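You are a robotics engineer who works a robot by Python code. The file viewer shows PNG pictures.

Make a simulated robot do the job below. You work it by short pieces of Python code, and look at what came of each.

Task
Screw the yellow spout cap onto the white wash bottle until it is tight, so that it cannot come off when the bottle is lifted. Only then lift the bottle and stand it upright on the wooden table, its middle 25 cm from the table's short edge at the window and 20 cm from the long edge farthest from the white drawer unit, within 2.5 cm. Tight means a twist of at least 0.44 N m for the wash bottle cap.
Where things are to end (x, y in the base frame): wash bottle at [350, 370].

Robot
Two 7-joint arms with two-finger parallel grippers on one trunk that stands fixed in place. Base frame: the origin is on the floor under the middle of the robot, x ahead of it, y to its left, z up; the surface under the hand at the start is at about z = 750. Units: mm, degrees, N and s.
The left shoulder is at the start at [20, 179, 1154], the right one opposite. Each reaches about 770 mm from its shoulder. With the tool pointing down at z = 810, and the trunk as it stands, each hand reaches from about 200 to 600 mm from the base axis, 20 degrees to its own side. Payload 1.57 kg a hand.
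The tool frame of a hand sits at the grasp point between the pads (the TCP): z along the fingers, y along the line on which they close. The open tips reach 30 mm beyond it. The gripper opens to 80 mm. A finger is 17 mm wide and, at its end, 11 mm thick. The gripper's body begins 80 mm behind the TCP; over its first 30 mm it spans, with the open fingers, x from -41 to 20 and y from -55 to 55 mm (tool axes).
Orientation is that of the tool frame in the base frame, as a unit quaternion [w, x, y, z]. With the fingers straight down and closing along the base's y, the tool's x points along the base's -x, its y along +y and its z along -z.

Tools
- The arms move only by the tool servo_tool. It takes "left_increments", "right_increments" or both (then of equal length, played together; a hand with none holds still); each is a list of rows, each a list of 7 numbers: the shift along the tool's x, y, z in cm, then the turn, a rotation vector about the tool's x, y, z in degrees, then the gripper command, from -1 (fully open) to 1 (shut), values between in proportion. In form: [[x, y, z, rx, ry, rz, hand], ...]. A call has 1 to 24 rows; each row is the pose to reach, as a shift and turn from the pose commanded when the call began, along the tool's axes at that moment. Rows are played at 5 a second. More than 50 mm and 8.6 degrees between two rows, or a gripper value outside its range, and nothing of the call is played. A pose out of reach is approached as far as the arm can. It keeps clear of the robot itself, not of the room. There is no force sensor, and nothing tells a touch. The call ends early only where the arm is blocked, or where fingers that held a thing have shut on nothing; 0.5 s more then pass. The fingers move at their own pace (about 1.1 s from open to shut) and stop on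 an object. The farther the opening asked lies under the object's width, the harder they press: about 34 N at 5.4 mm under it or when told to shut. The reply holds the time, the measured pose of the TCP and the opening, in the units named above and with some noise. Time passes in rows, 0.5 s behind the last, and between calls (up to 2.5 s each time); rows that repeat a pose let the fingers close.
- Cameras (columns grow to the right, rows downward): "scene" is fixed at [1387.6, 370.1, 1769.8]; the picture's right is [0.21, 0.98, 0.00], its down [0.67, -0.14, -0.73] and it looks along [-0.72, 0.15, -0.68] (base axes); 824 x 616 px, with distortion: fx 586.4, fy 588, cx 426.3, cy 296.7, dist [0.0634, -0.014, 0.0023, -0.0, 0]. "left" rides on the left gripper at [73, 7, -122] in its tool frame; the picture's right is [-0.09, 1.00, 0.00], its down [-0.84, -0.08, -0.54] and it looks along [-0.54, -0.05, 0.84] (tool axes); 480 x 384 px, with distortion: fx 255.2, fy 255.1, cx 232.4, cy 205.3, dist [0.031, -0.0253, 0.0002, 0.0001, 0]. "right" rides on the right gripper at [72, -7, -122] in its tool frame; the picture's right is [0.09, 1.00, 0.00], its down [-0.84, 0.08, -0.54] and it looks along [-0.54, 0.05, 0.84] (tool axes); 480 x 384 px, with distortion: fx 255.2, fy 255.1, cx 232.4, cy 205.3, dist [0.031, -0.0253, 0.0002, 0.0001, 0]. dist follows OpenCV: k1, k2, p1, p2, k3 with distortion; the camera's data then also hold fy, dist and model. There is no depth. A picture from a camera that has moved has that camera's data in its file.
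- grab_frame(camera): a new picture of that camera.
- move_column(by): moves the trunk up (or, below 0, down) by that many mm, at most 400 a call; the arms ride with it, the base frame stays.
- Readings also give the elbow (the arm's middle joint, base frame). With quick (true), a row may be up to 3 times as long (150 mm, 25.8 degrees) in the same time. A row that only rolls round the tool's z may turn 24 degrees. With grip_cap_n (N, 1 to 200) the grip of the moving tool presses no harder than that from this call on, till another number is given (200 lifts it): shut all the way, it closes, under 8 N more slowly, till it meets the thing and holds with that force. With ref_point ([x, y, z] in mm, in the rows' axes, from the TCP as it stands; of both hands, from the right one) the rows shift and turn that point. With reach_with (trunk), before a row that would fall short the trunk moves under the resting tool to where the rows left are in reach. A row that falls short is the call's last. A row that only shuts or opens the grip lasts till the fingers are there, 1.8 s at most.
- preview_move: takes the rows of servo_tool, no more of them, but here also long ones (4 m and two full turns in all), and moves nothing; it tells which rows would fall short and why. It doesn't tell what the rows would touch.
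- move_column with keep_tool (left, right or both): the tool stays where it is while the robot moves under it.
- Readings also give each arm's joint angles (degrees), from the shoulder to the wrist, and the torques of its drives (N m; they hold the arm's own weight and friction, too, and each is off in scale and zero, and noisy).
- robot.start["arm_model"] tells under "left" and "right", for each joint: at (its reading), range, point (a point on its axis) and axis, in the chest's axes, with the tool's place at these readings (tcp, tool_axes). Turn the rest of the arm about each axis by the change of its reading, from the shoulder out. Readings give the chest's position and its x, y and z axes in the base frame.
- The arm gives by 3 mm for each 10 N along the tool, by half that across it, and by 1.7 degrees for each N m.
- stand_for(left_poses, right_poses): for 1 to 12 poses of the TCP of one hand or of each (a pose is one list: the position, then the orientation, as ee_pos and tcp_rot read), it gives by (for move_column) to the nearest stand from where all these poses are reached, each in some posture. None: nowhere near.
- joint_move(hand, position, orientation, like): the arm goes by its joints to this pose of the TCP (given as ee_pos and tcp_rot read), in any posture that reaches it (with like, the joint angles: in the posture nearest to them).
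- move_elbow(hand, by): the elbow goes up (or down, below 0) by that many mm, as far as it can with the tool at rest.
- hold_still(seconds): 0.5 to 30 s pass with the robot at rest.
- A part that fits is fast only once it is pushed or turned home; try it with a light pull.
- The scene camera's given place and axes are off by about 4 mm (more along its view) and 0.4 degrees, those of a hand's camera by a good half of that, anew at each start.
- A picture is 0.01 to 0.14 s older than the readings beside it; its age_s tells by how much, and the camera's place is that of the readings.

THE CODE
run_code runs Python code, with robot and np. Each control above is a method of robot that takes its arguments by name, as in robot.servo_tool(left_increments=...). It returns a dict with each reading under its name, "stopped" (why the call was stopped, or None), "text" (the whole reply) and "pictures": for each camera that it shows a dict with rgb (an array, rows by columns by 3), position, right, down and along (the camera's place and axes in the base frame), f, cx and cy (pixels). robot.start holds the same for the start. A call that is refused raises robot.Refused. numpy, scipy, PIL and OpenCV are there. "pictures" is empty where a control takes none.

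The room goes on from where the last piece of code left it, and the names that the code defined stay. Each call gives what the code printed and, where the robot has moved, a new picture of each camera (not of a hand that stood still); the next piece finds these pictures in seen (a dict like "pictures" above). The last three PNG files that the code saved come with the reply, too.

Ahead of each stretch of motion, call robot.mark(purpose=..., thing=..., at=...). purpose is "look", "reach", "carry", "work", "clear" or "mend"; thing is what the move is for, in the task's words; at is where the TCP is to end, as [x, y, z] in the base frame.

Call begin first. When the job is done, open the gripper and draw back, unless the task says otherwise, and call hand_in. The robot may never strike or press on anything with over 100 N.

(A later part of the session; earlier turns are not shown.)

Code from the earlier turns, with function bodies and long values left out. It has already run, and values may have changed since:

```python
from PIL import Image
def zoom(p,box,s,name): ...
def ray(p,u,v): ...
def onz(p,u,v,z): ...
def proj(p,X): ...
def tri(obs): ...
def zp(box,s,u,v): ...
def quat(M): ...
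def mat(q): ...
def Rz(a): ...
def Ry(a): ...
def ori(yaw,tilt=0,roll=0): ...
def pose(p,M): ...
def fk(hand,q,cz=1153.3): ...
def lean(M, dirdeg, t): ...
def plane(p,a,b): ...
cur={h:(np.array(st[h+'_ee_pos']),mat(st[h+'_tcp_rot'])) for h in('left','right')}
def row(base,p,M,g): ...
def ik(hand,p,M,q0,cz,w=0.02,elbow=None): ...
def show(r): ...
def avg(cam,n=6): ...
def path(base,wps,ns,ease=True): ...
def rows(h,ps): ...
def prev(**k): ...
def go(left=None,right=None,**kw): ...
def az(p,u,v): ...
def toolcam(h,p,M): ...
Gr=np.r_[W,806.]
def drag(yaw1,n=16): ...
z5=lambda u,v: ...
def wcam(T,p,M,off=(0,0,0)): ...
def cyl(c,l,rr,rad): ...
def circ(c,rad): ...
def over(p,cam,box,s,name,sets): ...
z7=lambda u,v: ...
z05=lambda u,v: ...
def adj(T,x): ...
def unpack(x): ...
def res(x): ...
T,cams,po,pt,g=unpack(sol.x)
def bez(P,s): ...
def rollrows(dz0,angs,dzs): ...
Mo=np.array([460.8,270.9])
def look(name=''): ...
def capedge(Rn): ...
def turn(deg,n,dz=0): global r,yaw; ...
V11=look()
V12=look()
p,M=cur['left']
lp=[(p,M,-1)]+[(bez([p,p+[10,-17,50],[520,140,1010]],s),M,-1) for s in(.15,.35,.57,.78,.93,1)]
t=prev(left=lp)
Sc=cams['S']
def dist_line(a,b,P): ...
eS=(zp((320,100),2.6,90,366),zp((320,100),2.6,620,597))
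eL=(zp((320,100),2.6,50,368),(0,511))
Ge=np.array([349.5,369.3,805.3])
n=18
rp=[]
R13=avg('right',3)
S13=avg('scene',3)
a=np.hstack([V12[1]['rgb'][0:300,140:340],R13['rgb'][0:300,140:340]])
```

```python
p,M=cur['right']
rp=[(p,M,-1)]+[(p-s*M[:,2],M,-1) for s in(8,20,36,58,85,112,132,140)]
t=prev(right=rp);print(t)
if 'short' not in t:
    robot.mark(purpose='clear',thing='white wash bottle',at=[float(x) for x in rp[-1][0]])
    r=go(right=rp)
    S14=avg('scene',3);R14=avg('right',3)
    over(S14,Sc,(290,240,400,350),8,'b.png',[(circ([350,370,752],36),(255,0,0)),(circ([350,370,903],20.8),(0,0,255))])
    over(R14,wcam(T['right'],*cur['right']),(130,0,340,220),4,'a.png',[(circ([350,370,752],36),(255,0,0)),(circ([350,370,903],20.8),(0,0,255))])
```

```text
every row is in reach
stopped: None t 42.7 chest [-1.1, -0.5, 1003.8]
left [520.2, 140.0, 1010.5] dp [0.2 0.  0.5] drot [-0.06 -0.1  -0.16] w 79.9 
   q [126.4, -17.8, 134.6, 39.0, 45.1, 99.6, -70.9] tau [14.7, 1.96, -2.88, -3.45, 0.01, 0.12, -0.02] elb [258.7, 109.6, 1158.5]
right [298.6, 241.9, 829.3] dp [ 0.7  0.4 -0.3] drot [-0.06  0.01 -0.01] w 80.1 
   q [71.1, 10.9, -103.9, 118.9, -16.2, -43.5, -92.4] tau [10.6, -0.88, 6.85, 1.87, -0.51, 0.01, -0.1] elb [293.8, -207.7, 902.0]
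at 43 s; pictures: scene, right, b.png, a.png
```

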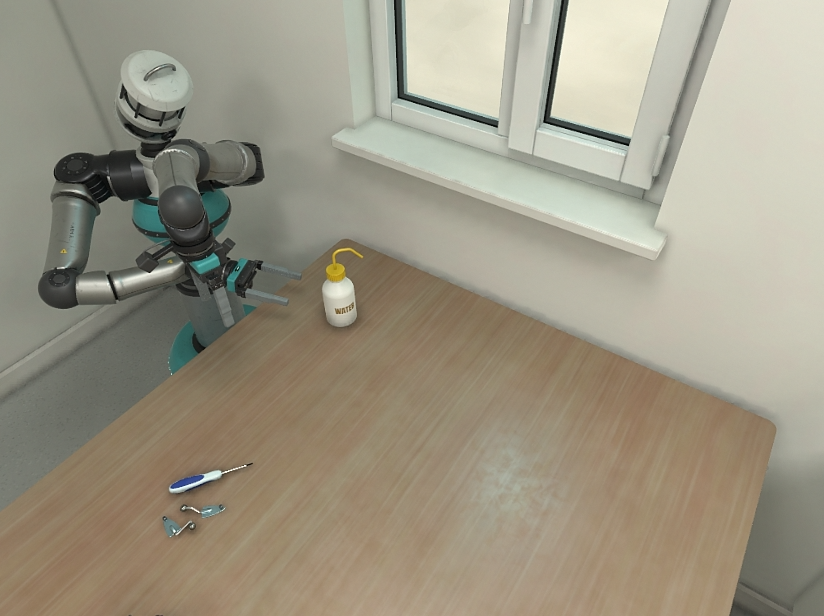

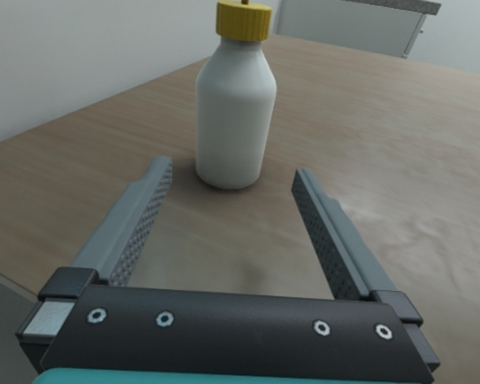

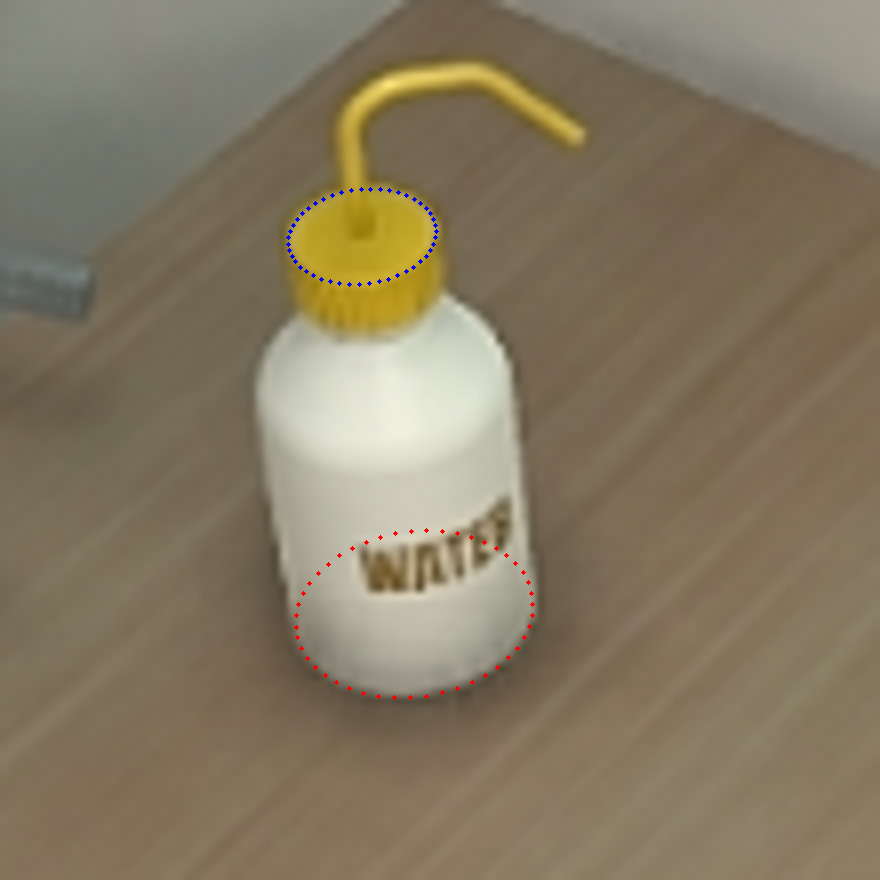

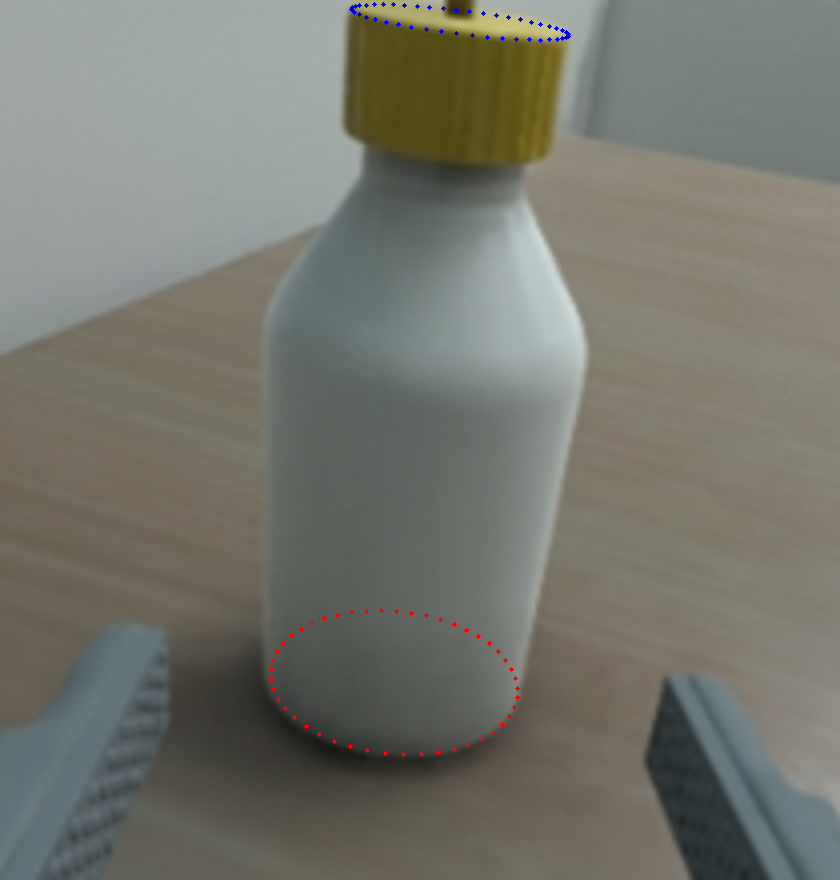

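Request:
hand_in()

```text
Handed in.
```

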